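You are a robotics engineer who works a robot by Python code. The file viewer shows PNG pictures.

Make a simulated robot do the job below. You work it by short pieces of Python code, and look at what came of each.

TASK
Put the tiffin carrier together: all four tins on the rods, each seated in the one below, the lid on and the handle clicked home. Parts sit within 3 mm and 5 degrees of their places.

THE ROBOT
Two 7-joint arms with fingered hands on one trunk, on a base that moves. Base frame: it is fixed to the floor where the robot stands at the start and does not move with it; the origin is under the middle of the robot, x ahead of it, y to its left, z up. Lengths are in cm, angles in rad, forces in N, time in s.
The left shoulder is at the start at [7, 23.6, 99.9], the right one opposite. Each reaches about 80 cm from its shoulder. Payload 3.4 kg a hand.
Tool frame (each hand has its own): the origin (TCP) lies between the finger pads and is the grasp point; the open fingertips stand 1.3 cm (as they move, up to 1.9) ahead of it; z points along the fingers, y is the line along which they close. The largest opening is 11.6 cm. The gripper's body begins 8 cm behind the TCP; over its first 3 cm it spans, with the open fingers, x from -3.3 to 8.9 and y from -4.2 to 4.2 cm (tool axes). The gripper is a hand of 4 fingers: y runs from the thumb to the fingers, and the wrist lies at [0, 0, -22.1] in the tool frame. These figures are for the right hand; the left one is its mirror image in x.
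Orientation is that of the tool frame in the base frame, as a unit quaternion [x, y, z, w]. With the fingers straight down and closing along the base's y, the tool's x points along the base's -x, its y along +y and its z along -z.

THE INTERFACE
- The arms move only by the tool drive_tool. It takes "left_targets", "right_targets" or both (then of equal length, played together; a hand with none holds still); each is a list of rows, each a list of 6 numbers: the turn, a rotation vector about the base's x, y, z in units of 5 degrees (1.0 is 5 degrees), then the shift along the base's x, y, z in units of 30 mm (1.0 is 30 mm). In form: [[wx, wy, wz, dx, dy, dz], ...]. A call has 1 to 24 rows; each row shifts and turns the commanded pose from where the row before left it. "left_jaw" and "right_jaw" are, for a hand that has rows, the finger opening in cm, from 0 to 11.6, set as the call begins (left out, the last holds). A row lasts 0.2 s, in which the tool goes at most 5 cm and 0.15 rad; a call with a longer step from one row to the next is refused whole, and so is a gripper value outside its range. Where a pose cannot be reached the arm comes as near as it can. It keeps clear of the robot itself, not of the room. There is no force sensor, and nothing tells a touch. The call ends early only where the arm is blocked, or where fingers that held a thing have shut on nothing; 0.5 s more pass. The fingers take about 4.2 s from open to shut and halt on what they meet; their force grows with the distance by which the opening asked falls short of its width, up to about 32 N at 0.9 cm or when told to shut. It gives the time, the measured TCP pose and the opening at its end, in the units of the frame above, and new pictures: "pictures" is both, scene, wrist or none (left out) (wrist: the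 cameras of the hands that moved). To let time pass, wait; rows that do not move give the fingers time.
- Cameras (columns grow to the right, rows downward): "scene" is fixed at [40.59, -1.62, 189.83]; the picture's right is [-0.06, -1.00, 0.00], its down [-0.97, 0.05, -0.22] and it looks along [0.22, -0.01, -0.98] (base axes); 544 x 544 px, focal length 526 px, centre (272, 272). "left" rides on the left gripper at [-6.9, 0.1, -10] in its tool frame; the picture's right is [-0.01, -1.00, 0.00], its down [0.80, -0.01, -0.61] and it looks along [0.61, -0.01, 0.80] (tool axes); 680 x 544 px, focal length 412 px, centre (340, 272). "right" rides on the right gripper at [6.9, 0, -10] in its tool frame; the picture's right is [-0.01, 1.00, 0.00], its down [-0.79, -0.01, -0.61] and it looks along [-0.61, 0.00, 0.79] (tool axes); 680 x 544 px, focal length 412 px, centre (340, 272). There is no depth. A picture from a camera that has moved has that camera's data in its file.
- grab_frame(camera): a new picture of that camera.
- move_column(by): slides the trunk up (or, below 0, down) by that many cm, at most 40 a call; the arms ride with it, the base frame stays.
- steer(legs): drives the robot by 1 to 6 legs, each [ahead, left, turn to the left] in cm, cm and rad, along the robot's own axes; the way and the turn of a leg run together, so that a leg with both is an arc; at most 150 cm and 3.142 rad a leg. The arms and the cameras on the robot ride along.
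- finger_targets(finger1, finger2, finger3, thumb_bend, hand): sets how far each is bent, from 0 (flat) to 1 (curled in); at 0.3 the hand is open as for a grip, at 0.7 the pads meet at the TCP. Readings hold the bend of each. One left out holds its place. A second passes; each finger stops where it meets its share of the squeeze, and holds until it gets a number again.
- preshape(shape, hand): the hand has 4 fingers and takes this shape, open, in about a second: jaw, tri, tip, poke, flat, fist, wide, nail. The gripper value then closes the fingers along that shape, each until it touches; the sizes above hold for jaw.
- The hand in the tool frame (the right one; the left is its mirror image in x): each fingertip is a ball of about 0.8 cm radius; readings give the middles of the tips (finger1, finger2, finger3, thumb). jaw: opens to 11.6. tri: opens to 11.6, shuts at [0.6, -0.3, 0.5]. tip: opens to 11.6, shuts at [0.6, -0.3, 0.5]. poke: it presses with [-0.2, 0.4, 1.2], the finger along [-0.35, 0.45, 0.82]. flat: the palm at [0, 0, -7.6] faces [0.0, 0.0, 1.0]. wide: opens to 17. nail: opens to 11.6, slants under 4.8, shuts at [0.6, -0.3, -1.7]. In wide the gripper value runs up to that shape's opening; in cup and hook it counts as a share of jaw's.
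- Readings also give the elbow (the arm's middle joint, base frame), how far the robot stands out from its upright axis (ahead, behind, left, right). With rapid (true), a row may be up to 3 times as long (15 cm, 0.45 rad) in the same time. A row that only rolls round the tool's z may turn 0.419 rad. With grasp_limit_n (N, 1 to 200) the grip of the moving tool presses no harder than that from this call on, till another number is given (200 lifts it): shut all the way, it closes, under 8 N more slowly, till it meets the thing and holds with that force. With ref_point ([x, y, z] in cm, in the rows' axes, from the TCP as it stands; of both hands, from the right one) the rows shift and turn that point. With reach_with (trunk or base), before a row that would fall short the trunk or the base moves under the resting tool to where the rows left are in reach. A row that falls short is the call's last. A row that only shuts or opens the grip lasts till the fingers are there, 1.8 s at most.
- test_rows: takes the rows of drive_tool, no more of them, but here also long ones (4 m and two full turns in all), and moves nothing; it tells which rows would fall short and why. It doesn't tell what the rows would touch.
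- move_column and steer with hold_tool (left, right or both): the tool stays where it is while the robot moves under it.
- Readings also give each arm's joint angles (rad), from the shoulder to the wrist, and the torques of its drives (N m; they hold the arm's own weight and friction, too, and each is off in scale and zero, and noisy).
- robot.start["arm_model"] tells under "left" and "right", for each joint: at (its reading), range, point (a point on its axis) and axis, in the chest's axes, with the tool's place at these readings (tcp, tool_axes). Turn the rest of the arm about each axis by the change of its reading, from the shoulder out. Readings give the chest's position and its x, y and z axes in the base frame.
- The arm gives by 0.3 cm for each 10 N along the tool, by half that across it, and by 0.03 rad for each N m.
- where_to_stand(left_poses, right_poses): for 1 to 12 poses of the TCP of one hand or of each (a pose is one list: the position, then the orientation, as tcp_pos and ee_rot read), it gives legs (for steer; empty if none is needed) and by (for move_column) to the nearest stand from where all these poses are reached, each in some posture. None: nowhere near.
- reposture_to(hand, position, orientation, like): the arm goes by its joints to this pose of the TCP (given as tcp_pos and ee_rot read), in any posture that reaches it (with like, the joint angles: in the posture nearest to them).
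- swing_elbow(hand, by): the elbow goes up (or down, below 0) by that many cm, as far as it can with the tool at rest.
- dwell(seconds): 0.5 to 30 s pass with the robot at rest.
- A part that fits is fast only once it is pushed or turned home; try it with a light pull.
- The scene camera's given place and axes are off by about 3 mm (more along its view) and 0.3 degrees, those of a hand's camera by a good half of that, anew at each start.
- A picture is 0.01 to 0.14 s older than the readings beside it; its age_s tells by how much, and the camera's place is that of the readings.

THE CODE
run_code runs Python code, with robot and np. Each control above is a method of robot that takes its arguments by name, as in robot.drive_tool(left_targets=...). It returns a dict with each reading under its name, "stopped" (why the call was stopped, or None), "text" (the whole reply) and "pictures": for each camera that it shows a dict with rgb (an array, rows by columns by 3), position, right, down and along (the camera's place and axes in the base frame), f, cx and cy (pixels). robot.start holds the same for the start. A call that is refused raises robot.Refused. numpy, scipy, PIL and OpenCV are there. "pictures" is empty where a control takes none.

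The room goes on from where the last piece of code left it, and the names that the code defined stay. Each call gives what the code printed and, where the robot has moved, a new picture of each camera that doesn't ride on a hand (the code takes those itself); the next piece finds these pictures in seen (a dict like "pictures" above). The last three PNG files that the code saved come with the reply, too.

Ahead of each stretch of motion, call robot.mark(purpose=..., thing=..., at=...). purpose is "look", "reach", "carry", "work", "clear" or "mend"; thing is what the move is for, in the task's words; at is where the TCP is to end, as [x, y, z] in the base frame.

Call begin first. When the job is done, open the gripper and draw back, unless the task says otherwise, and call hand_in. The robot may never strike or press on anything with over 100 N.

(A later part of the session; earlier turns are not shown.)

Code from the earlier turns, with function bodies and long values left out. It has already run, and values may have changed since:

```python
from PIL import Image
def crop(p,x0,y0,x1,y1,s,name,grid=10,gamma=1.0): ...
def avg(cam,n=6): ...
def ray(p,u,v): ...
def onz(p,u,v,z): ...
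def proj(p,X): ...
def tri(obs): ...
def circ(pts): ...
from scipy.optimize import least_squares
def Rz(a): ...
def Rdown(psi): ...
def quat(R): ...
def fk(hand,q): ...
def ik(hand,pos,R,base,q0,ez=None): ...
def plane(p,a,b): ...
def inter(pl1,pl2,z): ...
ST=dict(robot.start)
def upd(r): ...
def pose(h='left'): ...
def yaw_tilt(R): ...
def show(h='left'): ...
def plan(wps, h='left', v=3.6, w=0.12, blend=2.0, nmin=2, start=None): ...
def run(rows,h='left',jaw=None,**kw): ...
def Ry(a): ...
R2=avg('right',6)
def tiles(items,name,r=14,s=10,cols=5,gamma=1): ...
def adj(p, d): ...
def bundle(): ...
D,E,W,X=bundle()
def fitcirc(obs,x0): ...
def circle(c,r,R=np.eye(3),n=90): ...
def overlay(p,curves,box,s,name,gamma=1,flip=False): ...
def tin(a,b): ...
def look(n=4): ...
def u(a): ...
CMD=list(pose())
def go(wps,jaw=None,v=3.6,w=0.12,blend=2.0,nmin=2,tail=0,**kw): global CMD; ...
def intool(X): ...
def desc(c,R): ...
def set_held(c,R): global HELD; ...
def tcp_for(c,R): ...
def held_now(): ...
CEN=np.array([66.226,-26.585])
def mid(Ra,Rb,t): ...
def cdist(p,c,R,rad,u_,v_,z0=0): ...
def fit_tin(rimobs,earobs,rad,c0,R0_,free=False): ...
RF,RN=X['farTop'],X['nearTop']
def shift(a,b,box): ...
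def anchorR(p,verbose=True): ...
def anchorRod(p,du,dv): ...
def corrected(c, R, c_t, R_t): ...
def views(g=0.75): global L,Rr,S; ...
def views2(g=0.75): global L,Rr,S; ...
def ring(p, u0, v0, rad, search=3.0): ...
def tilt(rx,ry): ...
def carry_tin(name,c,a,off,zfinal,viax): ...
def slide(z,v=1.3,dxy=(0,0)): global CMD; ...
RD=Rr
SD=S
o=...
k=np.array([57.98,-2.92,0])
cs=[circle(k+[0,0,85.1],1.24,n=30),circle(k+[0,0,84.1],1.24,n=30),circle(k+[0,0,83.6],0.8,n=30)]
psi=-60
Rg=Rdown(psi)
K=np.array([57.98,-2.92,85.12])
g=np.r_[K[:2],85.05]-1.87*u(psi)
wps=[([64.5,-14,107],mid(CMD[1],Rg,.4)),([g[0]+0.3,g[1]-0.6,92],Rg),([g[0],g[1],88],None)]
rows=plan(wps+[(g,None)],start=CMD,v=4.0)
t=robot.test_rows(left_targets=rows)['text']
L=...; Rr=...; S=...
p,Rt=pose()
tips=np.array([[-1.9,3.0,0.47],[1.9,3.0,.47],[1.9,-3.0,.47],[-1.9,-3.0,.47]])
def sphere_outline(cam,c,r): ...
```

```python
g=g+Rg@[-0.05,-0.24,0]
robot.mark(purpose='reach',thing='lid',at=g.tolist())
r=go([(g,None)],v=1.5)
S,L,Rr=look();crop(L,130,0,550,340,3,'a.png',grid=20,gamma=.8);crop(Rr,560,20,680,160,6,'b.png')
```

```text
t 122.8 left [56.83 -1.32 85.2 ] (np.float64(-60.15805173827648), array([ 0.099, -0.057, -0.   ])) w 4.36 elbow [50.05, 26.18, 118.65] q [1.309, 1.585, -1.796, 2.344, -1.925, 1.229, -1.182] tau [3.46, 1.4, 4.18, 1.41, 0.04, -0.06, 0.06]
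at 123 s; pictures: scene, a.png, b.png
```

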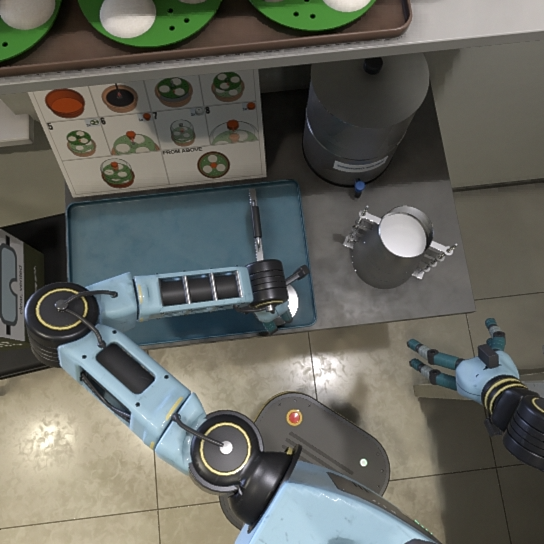

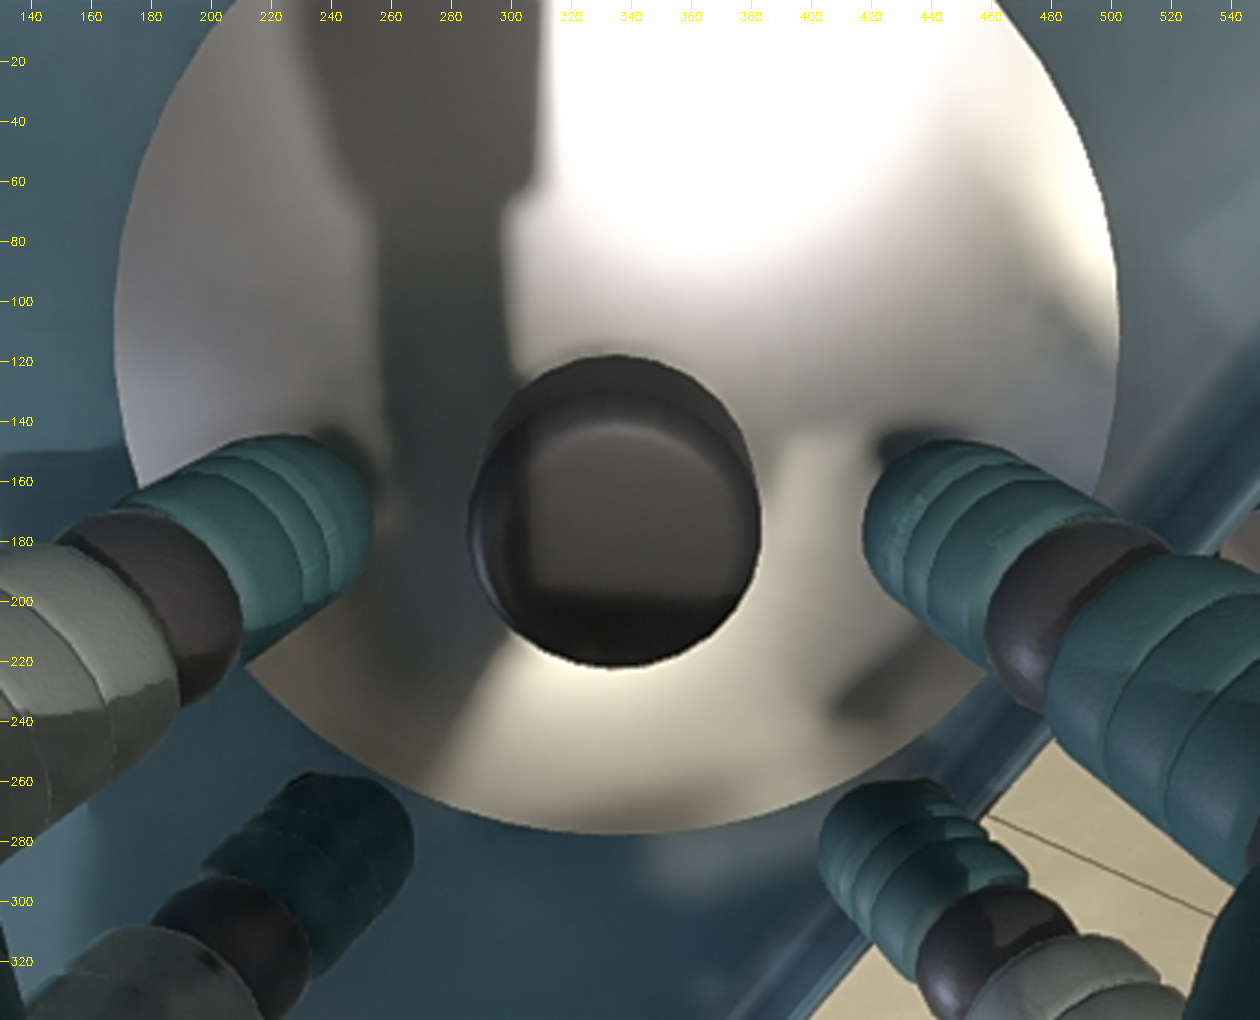

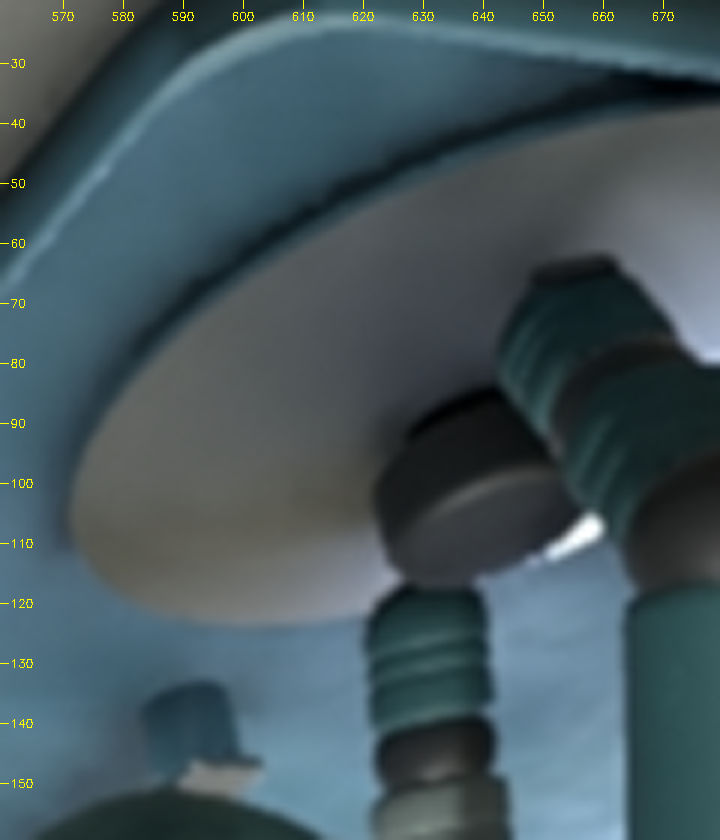

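```python
r=go([(CMD[0]+Rg@[-0.05,0,0.12],None)],jaw=1.6,grasp_limit_n=18,nmin=6);print(ST['left_fingertips'])
S,L,Rr=look();crop(L,130,0,550,340,3,'a.png',grid=20,gamma=.8);Lgrip=L;pgrip=pose()
tp=np.array(ST['left_fingertips'])
if tp[0,1]-tp[3,1]>3.6:
    robot.mark(purpose='carry',thing='lid',at=[64.6,-25.7,103.2])
    r=go([(CMD[0]+[0,0,3],None)],v=1.2);print(ST['left_fingertips'])
    S,L,Rr=look();crop(L,130,0,550,340,3,'b.png',grid=20,gamma=.8);crop(Rr,540,20,680,180,6,'c.png')
```

```text
t 125.1 left [56.9  -1.4  85.02] (np.float64(-60.15805173827648), array([0., 0., 0.])) w 1.88 elbow [50.05, 26.18, 118.65] q [1.307, 1.583, -1.796, 2.342, -1.929, 1.225, -1.18] tau [3.24, 2.16, 3.63, 1.26, -0.07, -0.03, 0.1]
[[-1.9, 1.91, 0.46], [1.87, 0.61, -0.04], [1.84, -0.62, 0.08], [-1.91, -1.64, 0.4]]
at 125 s; pictures: scene, a.png
```

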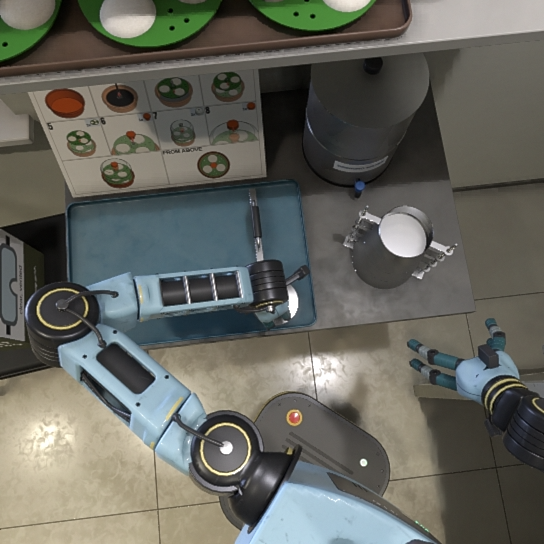

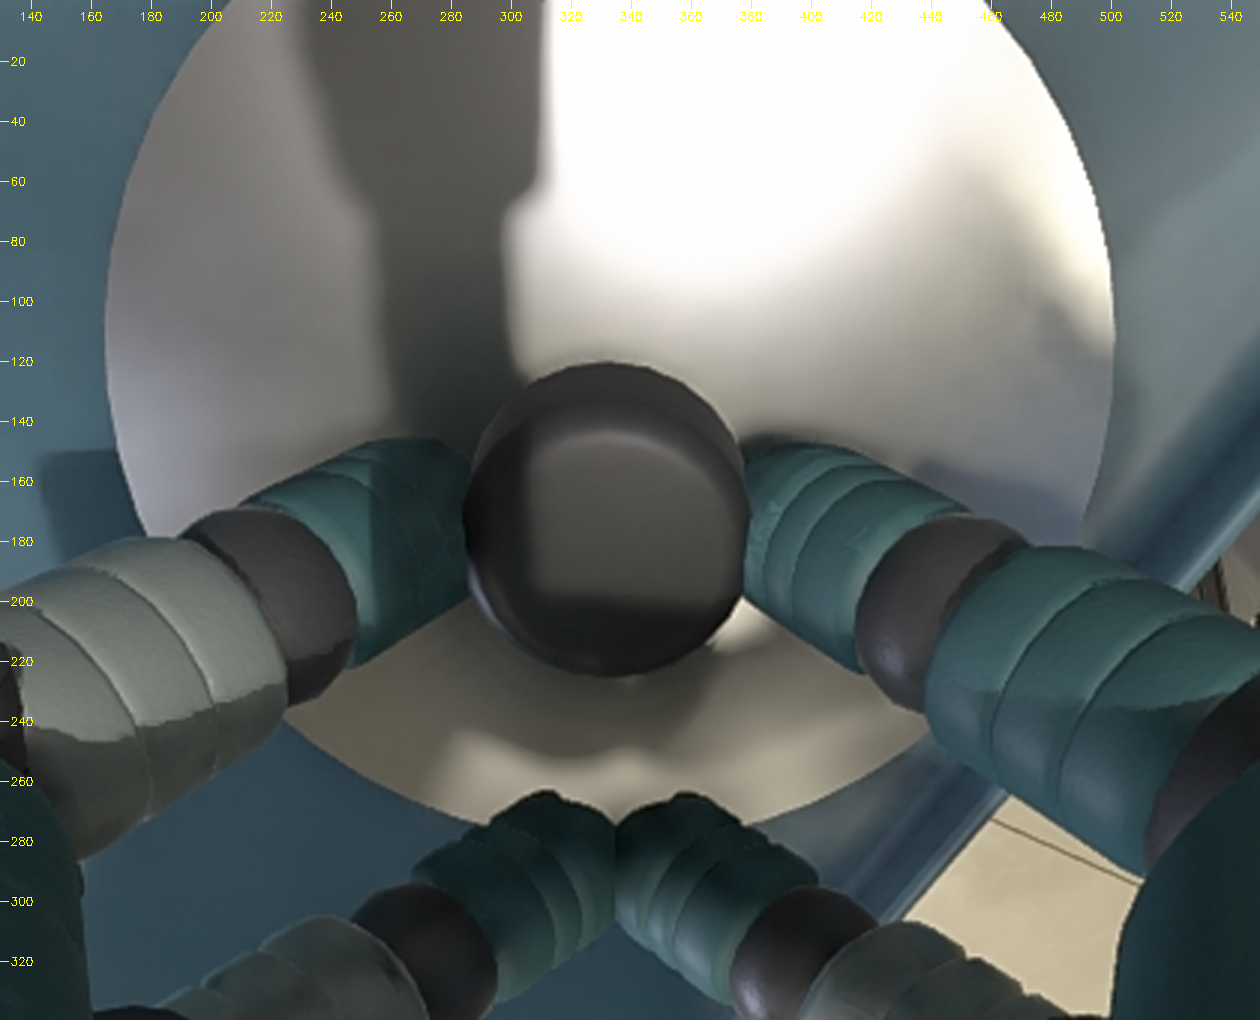

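```python
robot.mark(purpose='carry',thing='lid',at=[64.6,-25.7,103.2])
r=go([(CMD[0]+[0,0,3],None)],v=1.2);print(ST['left_fingertips'])
S,L,Rr=look();crop(L,130,0,550,340,3,'b.png',grid=20,gamma=.8);crop(Rr,540,20,680,180,6,'c.png')
```

```text
t 126.6 left [56.83 -1.46 87.87] (np.float64(-60.15805173827648), array([ 0.099, -0.057, -0.   ])) w 1.89 elbow [49.33, 26.72, 119.14] q [1.344, 1.623, -1.735, 2.388, -1.857, 1.3, -1.199] tau [3.94, 2.08, 4.37, 1.4, 0.14, -0.02, -0.06]
[[-1.9, 1.91, 0.46], [1.87, 0.61, -0.04], [1.89, -0.54, -0.01], [-1.91, -1.64, 0.4]]
at 127 s; pictures: scene, b.png, c.png
```

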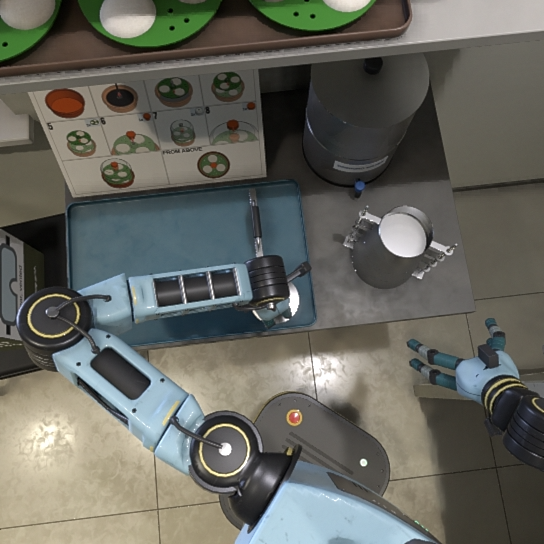

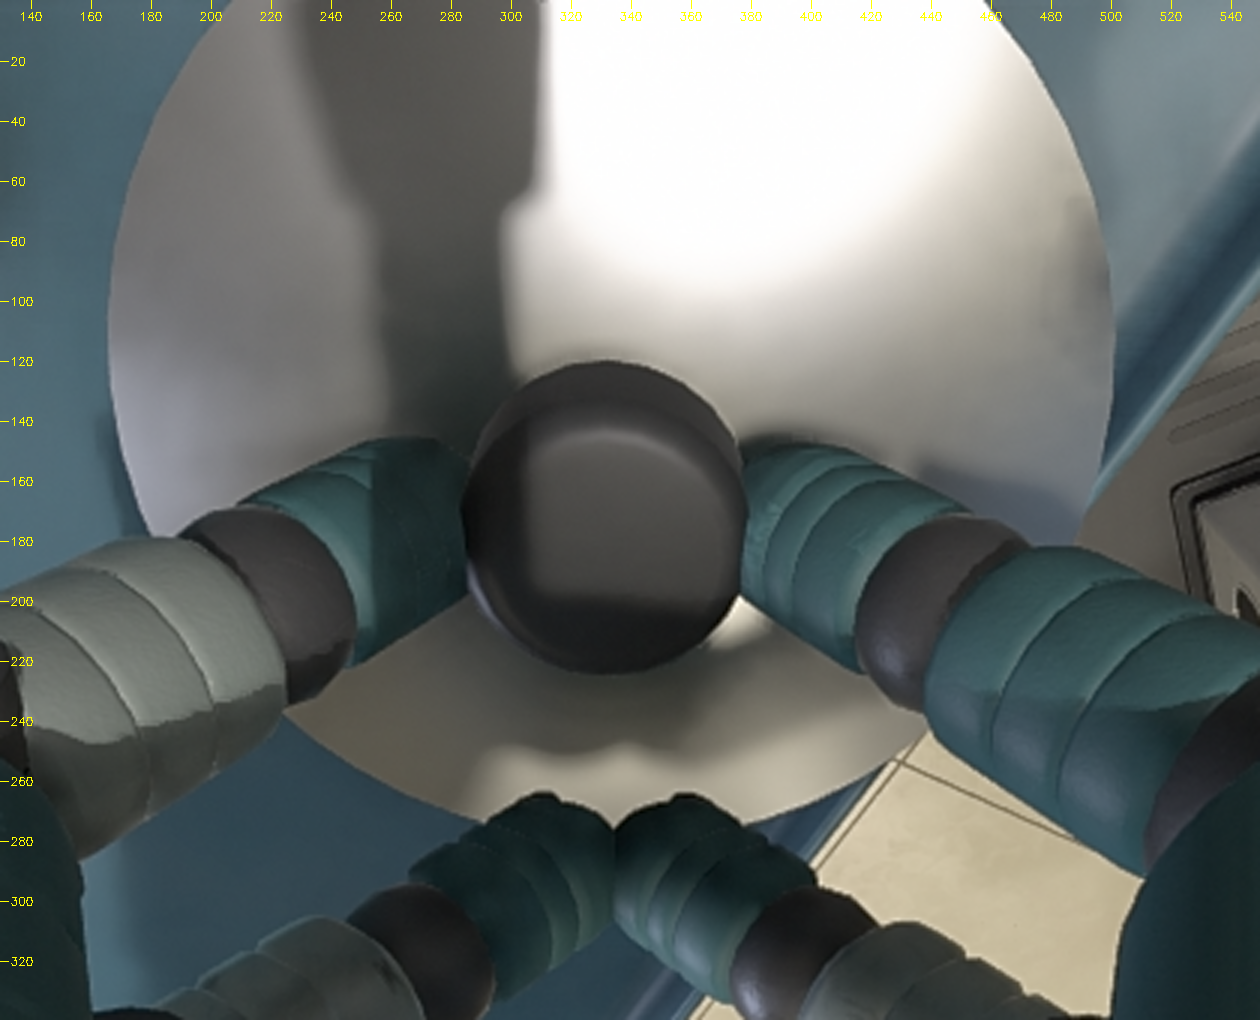

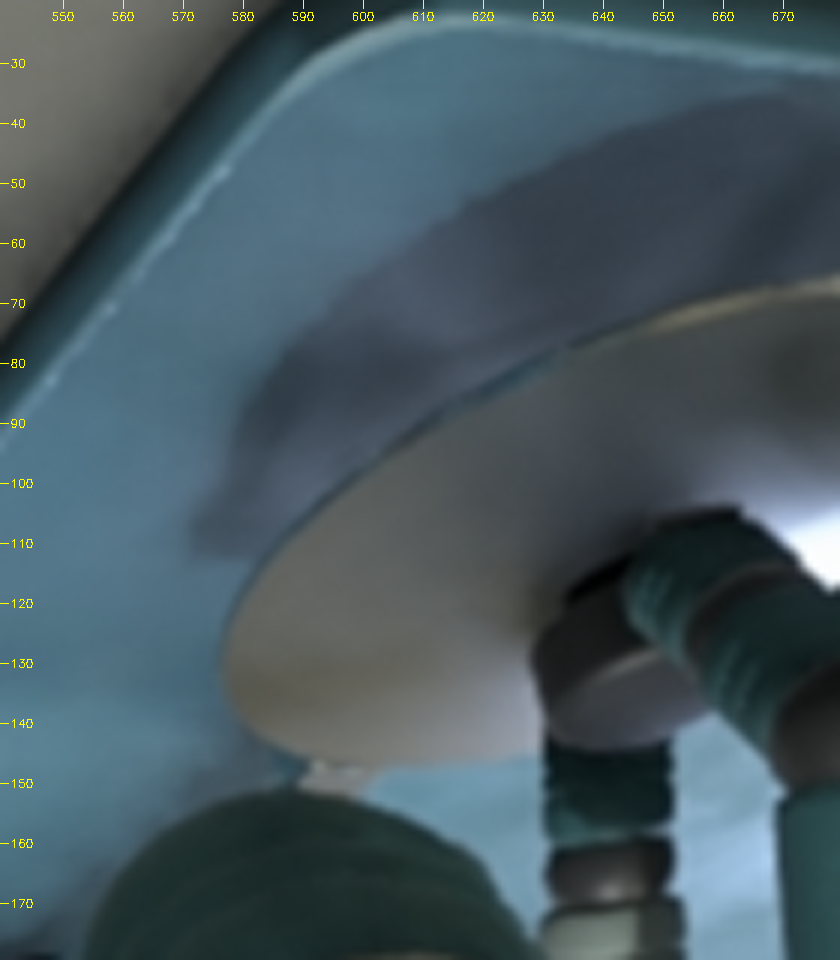

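```python
Ra=anchorRod(RD,*shift(R2,RD,(245,318,262,345))[0])
crop(SD,370,195,445,265,12,'c.png',gamma=.75)
psi=-28;R1_=tilt(0.5,0)@Rdown(psi);loc=np.array([-1.92,0.1,0])
p1=np.r_[CEN[0]+0.03,CEN[1]-0.25,104.6]-Rdown(psi)@loc
wps=[(CMD[0]+[0,-1,4],mid(CMD[1],R1_,0.1)),([58,-17,106.5],mid(CMD[1],R1_,0.75)),([p1[0],p1[1],106],R1_),(p1,None)]
rows=plan(wps,start=CMD,v=3.0,blend=1.5);print(len(rows),p1);t=robot.test_rows(left_targets=rows[:24])['text'];print(t)
if 'fall short' not in t:
    go(wps,v=3.0,blend=1.5)
S,L,Rr=look(8);crop(L,130,0,550,340,3,'a.png',grid=20,gamma=.8);crop(Rr,240,260,440,380,8,'b.png')
Image.fromarray(np.hstack([crop(SD,370,190,450,270,10,None,gamma=.75),crop(S,370,190,450,270,10,None,gamma=.75)])).save('c.png')
```

```text
15 [ 64.514 -26.022 104.6  ]
every row is in reach
left fingertips at the last pose, as now bent (base frame): [[67.1, -25.2, 104.3], [63.1, -24.6, 104.7], [62.6, -25.6, 104.7], [65.4, -28.4, 104.3]]
t 130.6 left [ 64.39 -26.15 104.7 ] (np.float64(-28.01688696009664), array([0.389, 0.139, 0.   ])) w 1.89 elbow [60.14, 4.29, 123.51] q [1.737, 0.67, -1.571, 1.574, -1.442, 1.677, -0.532] tau [11.7, -0.02, 6.22, -0.66, 0.0, -0.04, 0.08]
at 131 s; pictures: scene, a.png, b.png, c.png
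```

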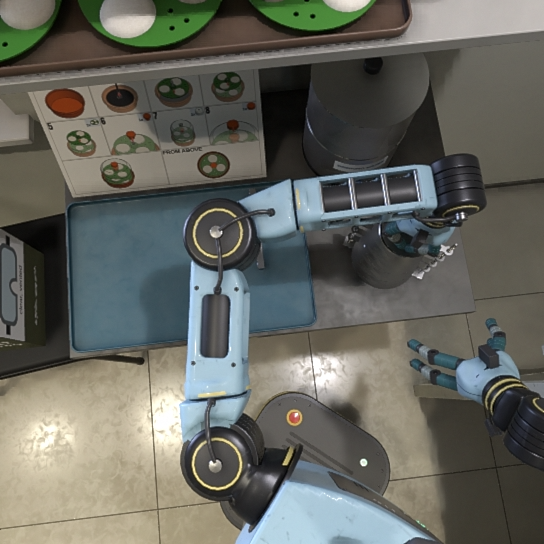

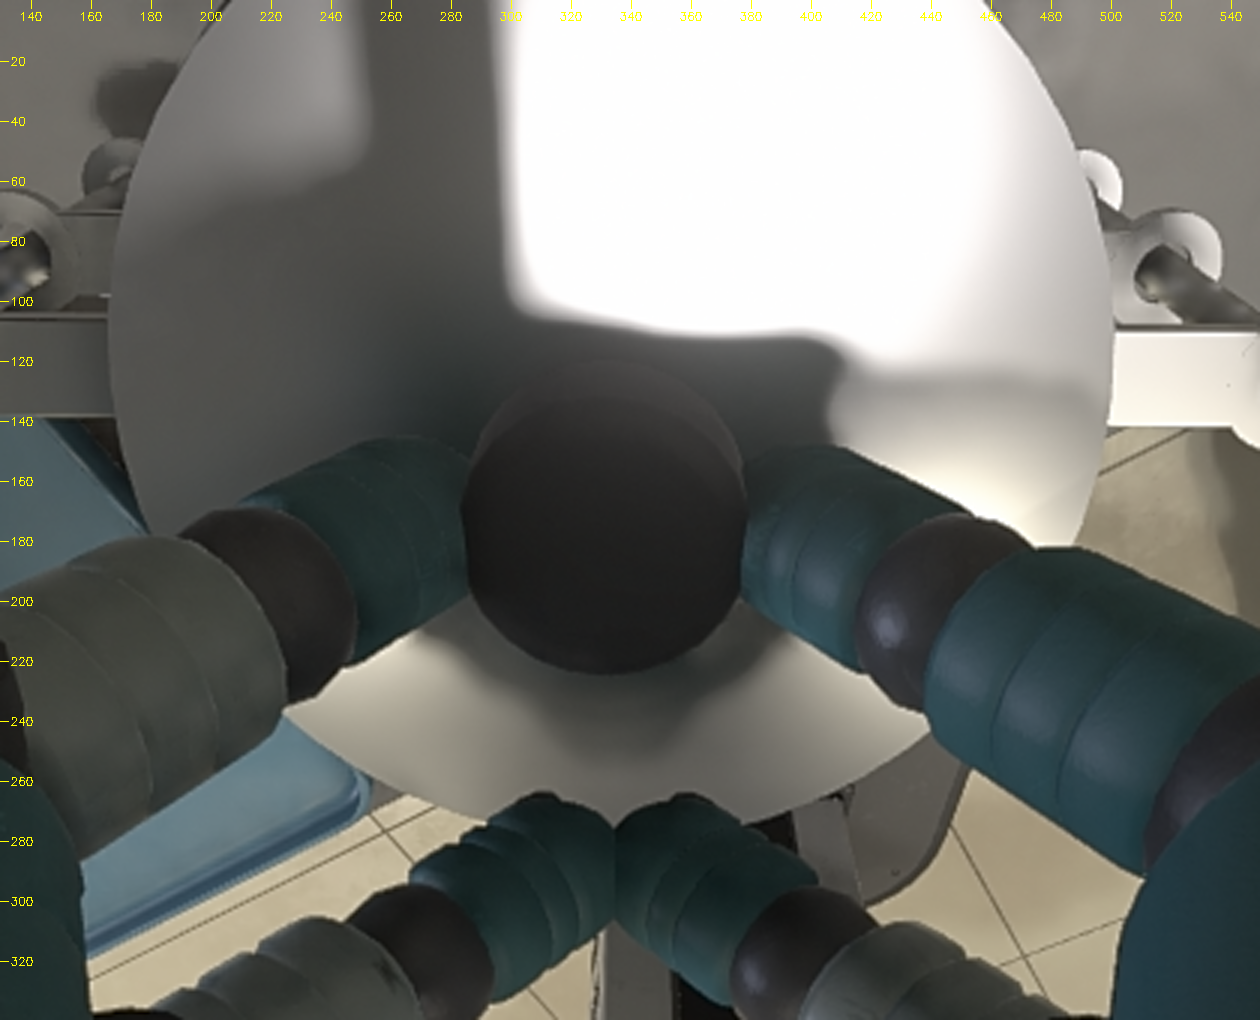

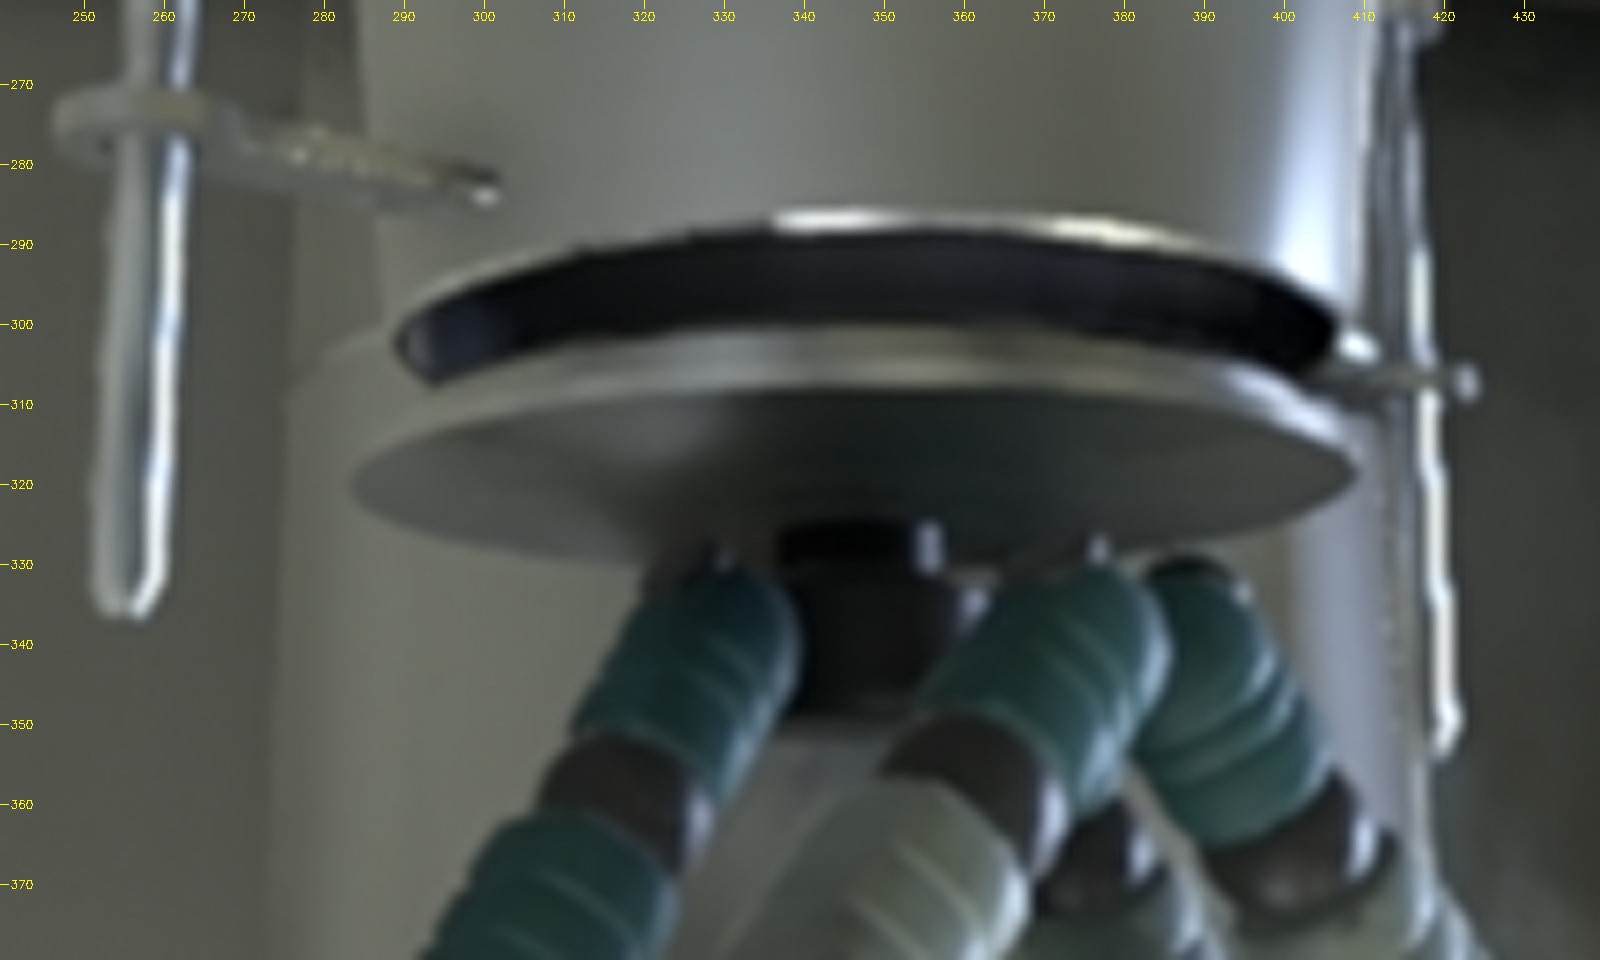

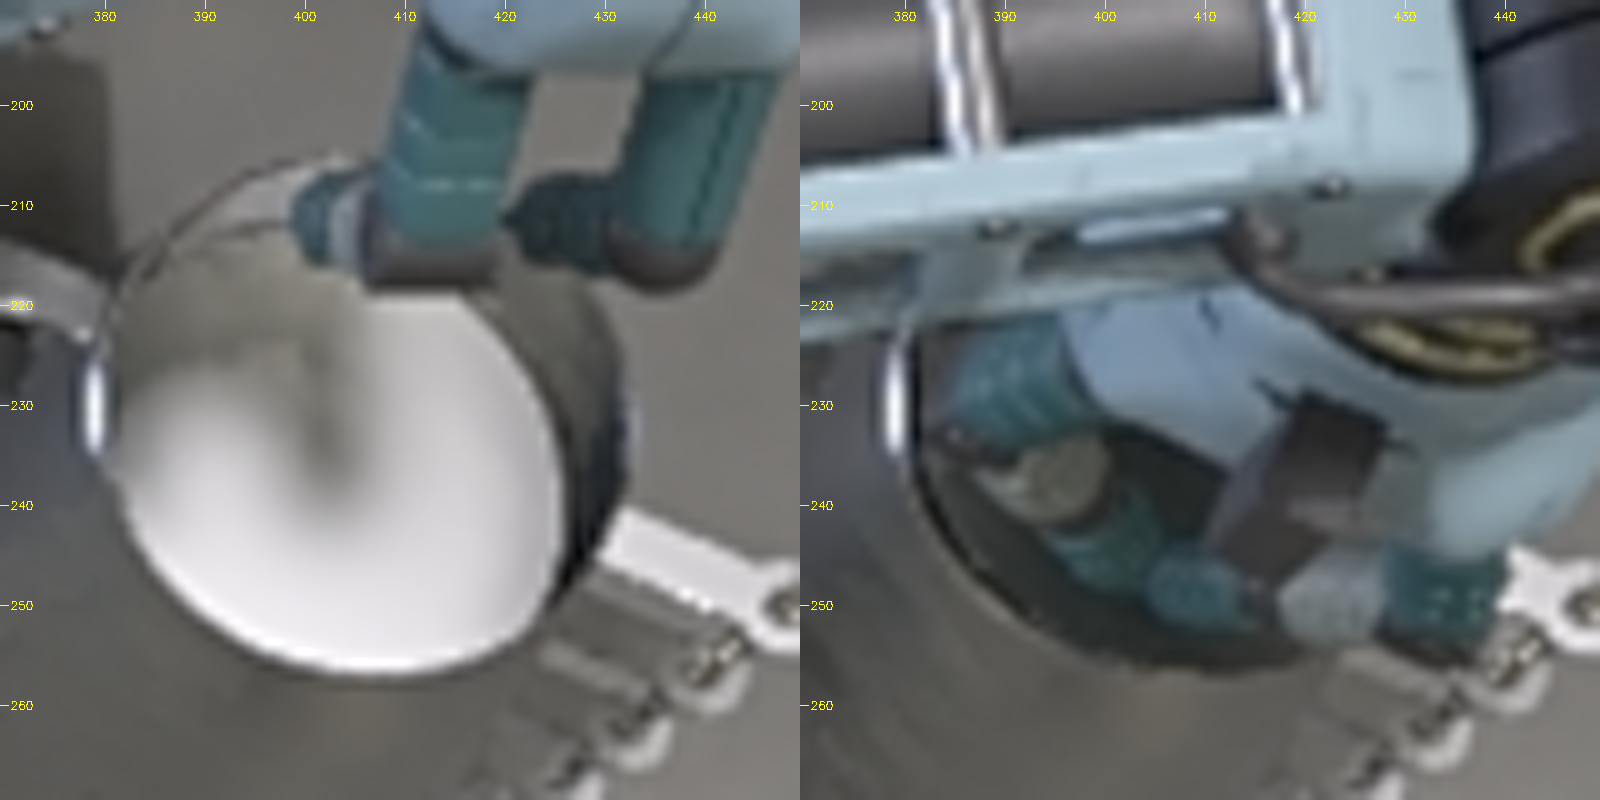

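```python
crop(L,0,0,680,300,2.6,'a.png',grid=20,gamma=.8)
a1=crop(L,0,80,140,200,6,None,gamma=.7);a2=crop(L,540,80,680,200,6,None,gamma=1.2);Image.fromarray(np.hstack([a1,a2])).save('b.png')
```

```text
at 131 s; pictures: a.png, b.png
```

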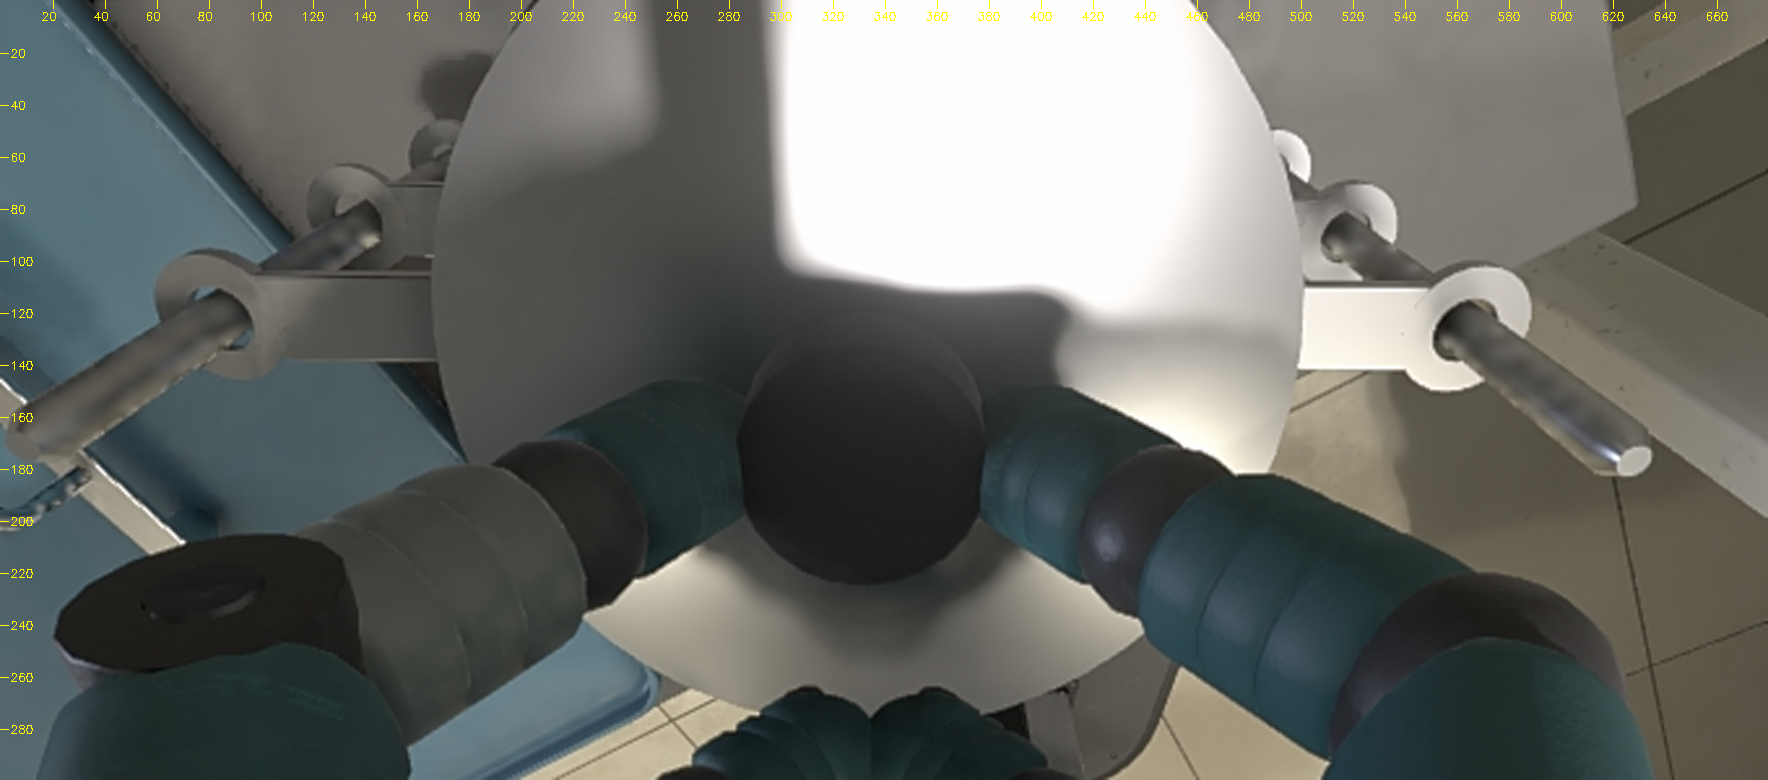

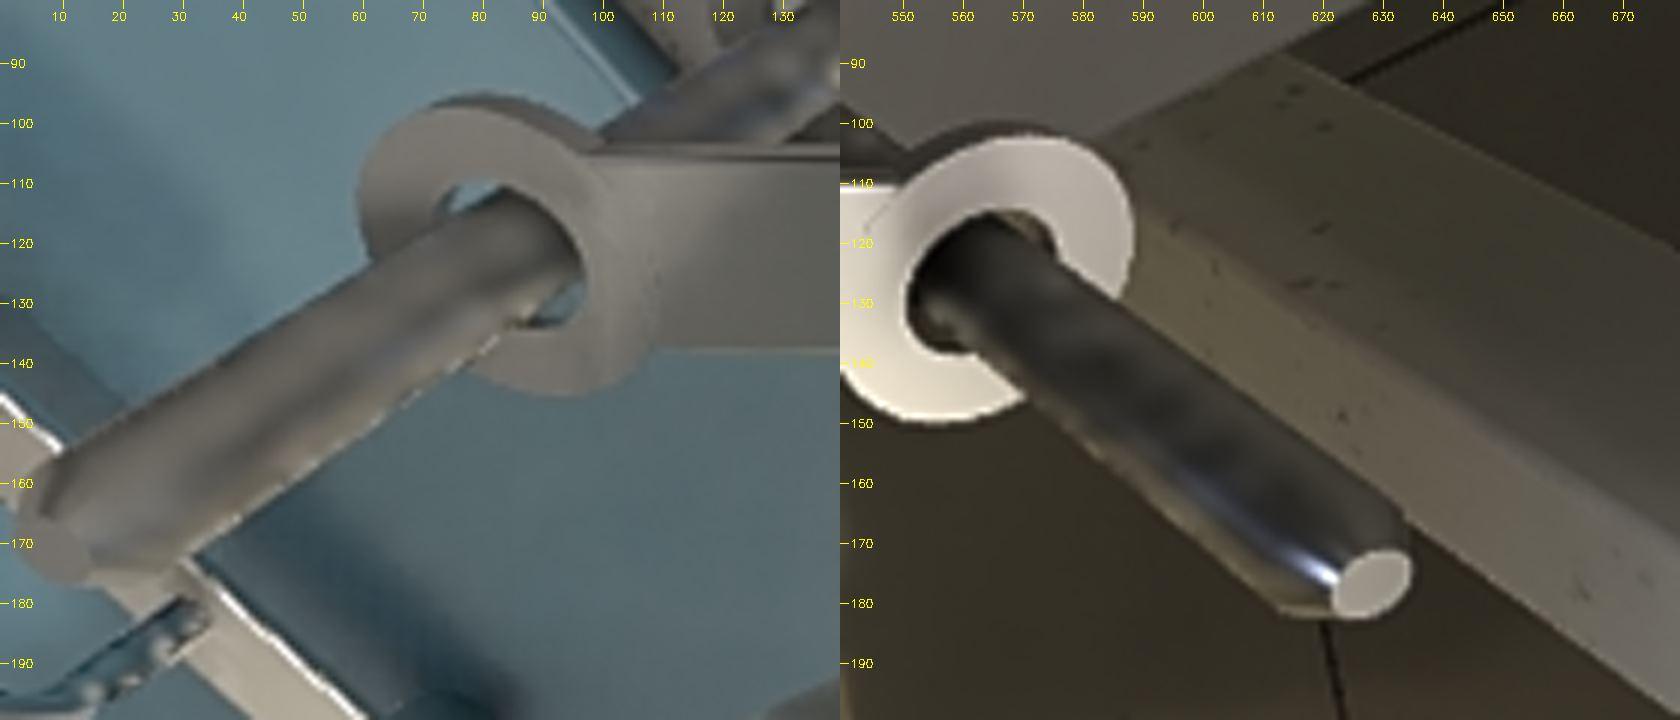

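```python
def anchorPts(p,obs,soft=[]):
    def f(d):
        q=adj(p,d);return np.r_[np.concatenate([(proj(q,Xw)-[u_,v_])/s_ for Xw,u_,v_,s_ in obs]),d[:3]/0.4,d[3:]/0.2]
    s=least_squares(f,np.zeros(6));print('anchor',s.x,s.fun.round(1));return adj(p,s.x)
La=anchorPts(L,[(RF,8.5,171,1),(RN,628,176.8,1),(np.r_[RF[:2],100.35],85,121.7,2),(np.r_[RN[:2],100.35],562,126.6,2)])
e1=onz(La,84.3,121.5,100.35);e2=onz(La,563,126.4,100.35);print(tin(e1,e2),np.linalg.norm(e1-e2))
Ra=anchorRod(Rr,*shift(R2,Rr,(245,318,262,345))[0])
cD,RD_,res=fit_tin([(Ra,*q) for q in [(287.5,302),(408.5,301),(350,285.3),(345,315.6),(305,291),(390,289.5)]]+[(SD,378,230),(SD,432.8,232),(SD,407,257.6),(SD,402,204.5)],[(Ra,-1,258,277.5),(La,1,84.3,121.5),(La,-1,563,126.4)],4.8,np.r_[CEN,100.9],Rz(62));print('D',desc(cD,RD_),res.round(1))
lo=[(La,*q) for q in [(165.3,110),(208,1),(179,177),(501,110),(459,1),(488,182),(225,235),(285,271),(385,270),(440,237)]]+[(Ra,*q) for q in [(283.2,320),(409.3,318.5),(350,307.7),(315,329.3),(385,327.3)]]
cL,RL_,res=fit_tin(lo,[],4.9,np.r_[CEN,102.5],np.eye(3),free=True);print('lid',desc(cL,RL_),res.round(1));print(cD-cL)
```

```text
anchor [-0.01  -0.016  0.191  0.052  0.022 -0.058] [-0.1  0.4  0.1  0.2  0.7 -0.7 -0.5 -0.9 -0.  -0.   0.5  0.3  0.1 -0.3]
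(array([ 66.183, -26.562, 100.35 ]), np.float64(62.027767369258335)) 16.345967186373354
D (array([ 66.231, -26.592, 101.023]), np.float64(62.07), array([-0.178, -0.292,  0.   ])) [ 1.1 -1.4  0.2 -0.  -0.3 -1.   1.5 -1.6  0.8  1.3  0.8  0.3 -0.  -0.2  0.2 -0.5 -0.  -0.1  0.   0.2 -0. ]
rad,ez 4.871133642306138 -0.53
lid (array([ 65.989, -26.846, 102.542]), np.float64(-0.1), array([-0.385,  1.171,  0.004])) [ 0.9 -1.2  1.6  0.1 -0.3  1.4 -0.3  0.9 -0.3 -2.1  0.5 -0.8 -0.1  0.  -0.6 -0.1  0.2 -0.  -0.1  0. ]
[ 0.242  0.253 -1.518]
at 131 s; pictures: none, as the robot has not moved
```

```python
p1=CMD[0]+[0.14,0.15,-0.55]
r=go([(p1,tilt(0.3,-0.8)@CMD[1])],v=0.4,nmin=3)
S,L,Rr=look(6);crop(Rr,240,260,440,380,8,'b.png')
a1=crop(L,0,80,190,200,5,None,gamma=.7);a2=crop(L,490,80,680,200,5,None,gamma=1.2);Image.fromarray(np.hstack([a1,a2])).save('a.png')
```

```text
t 131.9 left [ 64.58 -25.9  104.21] (np.float64(-28.016886960096638), array([ 0.751, -0.778,  0.   ])) w 1.89 elbow [59.87, 3.91, 123.52] q [1.731, 0.675, -1.58, 1.583, -1.461, 1.67, -0.532] tau [12.15, 0.43, 5.98, -0.49, -0.06, -0.1, 0.03]
at 132 s; pictures: scene, b.png, a.png
```

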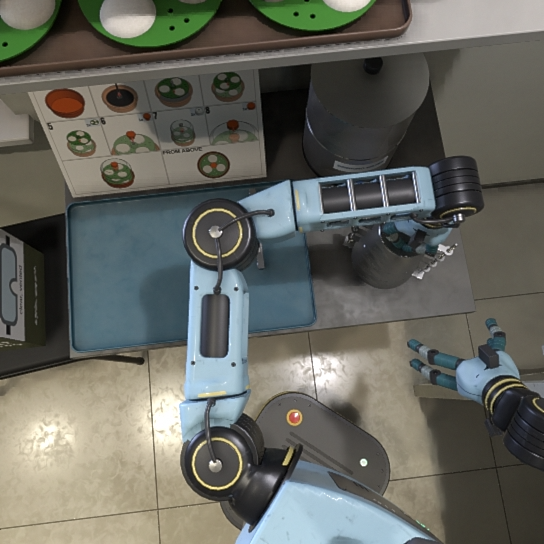

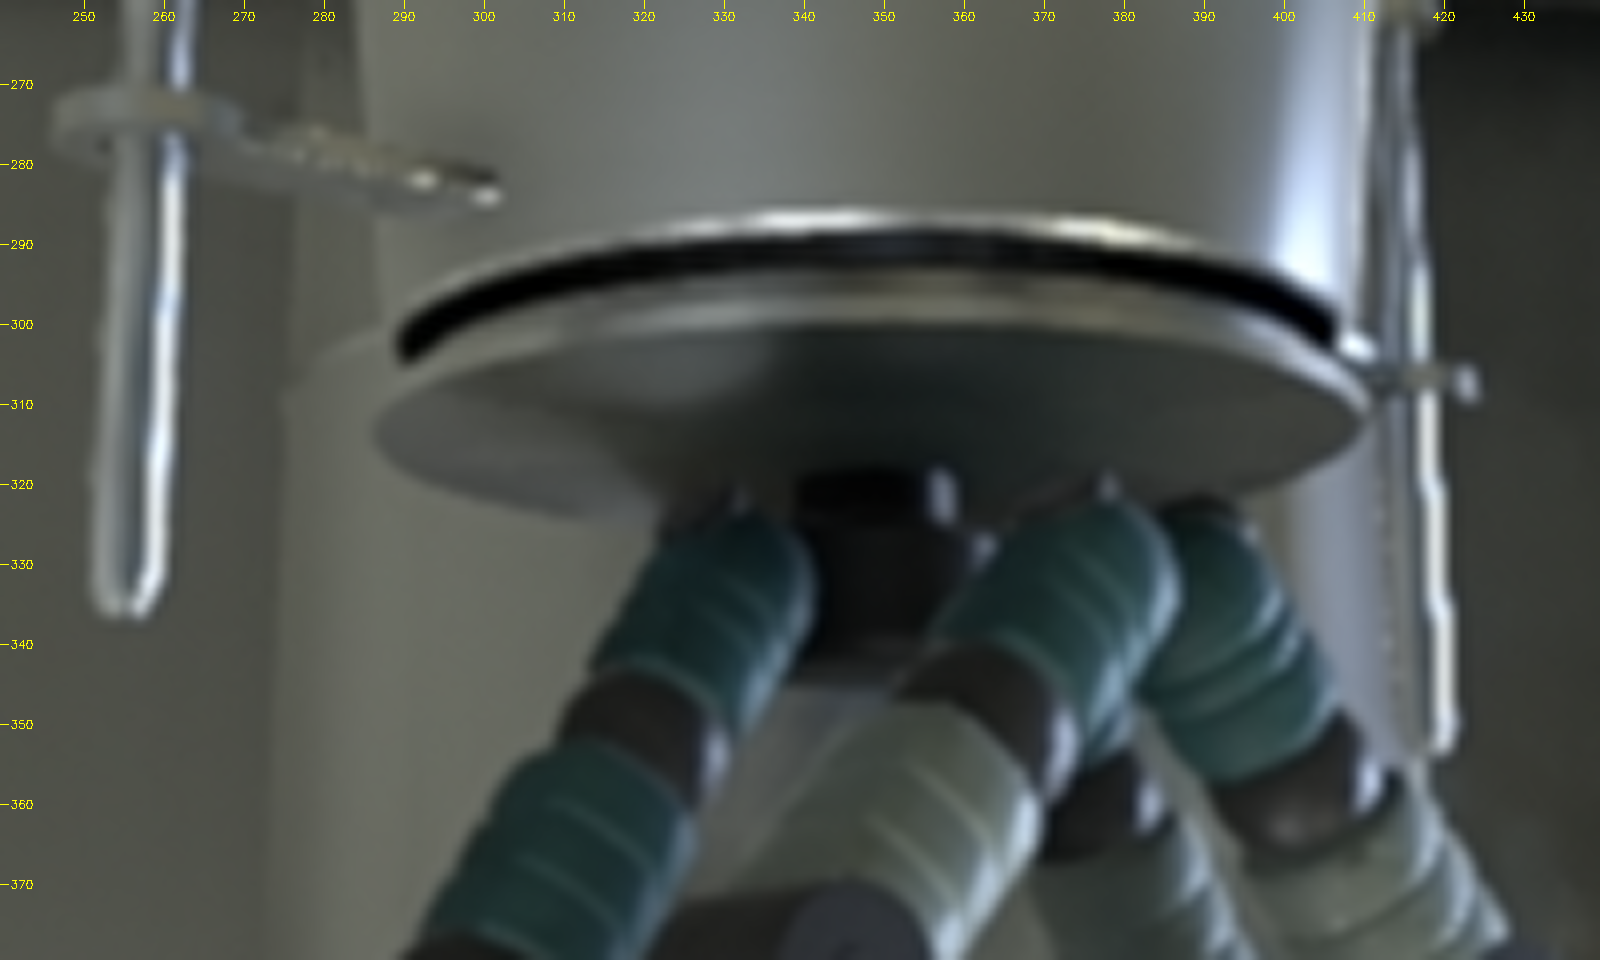

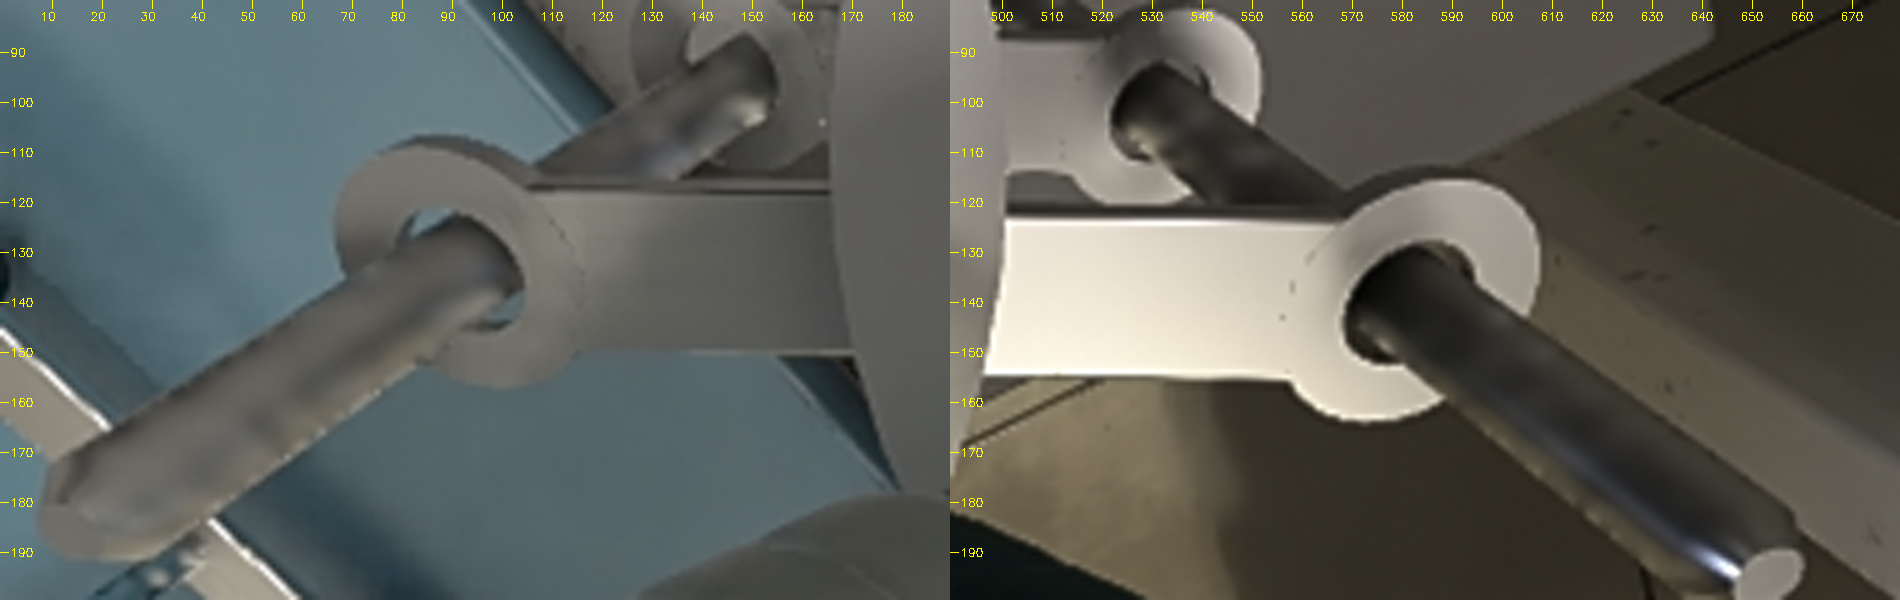

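```python
La=anchorPts(L,[(RF,13.5,186,1),(RN,653.4,194.8,1),(np.r_[RF[:2],100.45],92,133.4,2),(np.r_[RN[:2],100.45],580.5,140,2)])
e1=onz(La,91.4,133.2,100.49);e2=onz(La,581.4,139.7,100.49);print(tin(e1,e2),np.linalg.norm(e1-e2))
Ra=anchorRod(Rr,*shift(R2,Rr,(245,318,262,345))[0])
lo=[(La,*q[1:]) for q in lo[:10]]+[(Ra,*q) for q in [(286,313.5),(410.8,311),(350,299.6),(315,324.5),(390,321.3)]]
cL,RL_,res=fit_tin(lo,[],4.87,np.r_[CEN,102],np.eye(3));print('lid',desc(cL,RL_),res.round(1));d=(e1+e2)/2-cL;print(d,cD-cL)
if np.linalg.norm(d[:2])<0.2:
    p1=CMD[0]+[0.6*d[0],0.6*d[1],-0.9]
    robot.mark(purpose='carry',thing='lid',at=p1.tolist())
    r=go([(p1,None)],v=0.3,nmin=3)
    S,L,Rr=look(6);crop(Rr,240,260,440,380,8,'b.png');crop(L,0,0,680,300,2.6,'a.png',grid=20,gamma=.8)
```

```text
anchor [0.09  0.102 0.202 0.029 0.006 0.051] [-0.   0.1 -0.1  0.3  0.2 -0.4  0.1 -0.5  0.2  0.3  0.5  0.1  0.   0.3]
(array([ 66.222, -26.579, 100.49 ]), np.float64(62.05935462753588)) 16.193830304934714
lid (array([ 66.326, -26.596, 101.981]), np.float64(0.93), array([-0.484,  0.077,  0.   ])) [ 0.8 -1.1  1.5  0.1  0.1  1.2 -0.3  1.  -0.4 -2.3  0.9  0.1 -0.2  0.1 -0.9 -0.1  0.   0.2  0.3  0. ]
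[-0.103  0.017 -1.491] [-0.094  0.004 -0.957]
t 133.1 left [ 64.57 -25.77 103.33] (np.float64(-28.016886960096638), array([ 0.751, -0.778,  0.   ])) w 1.91 elbow [60.08, 4.35, 122.95] q [1.717, 0.682, -1.585, 1.593, -1.473, 1.655, -0.531] tau [10.4, -0.91, 4.83, -0.85, -0.02, -0.08, 0.04]
at 133 s; pictures: scene, b.png, a.png
```

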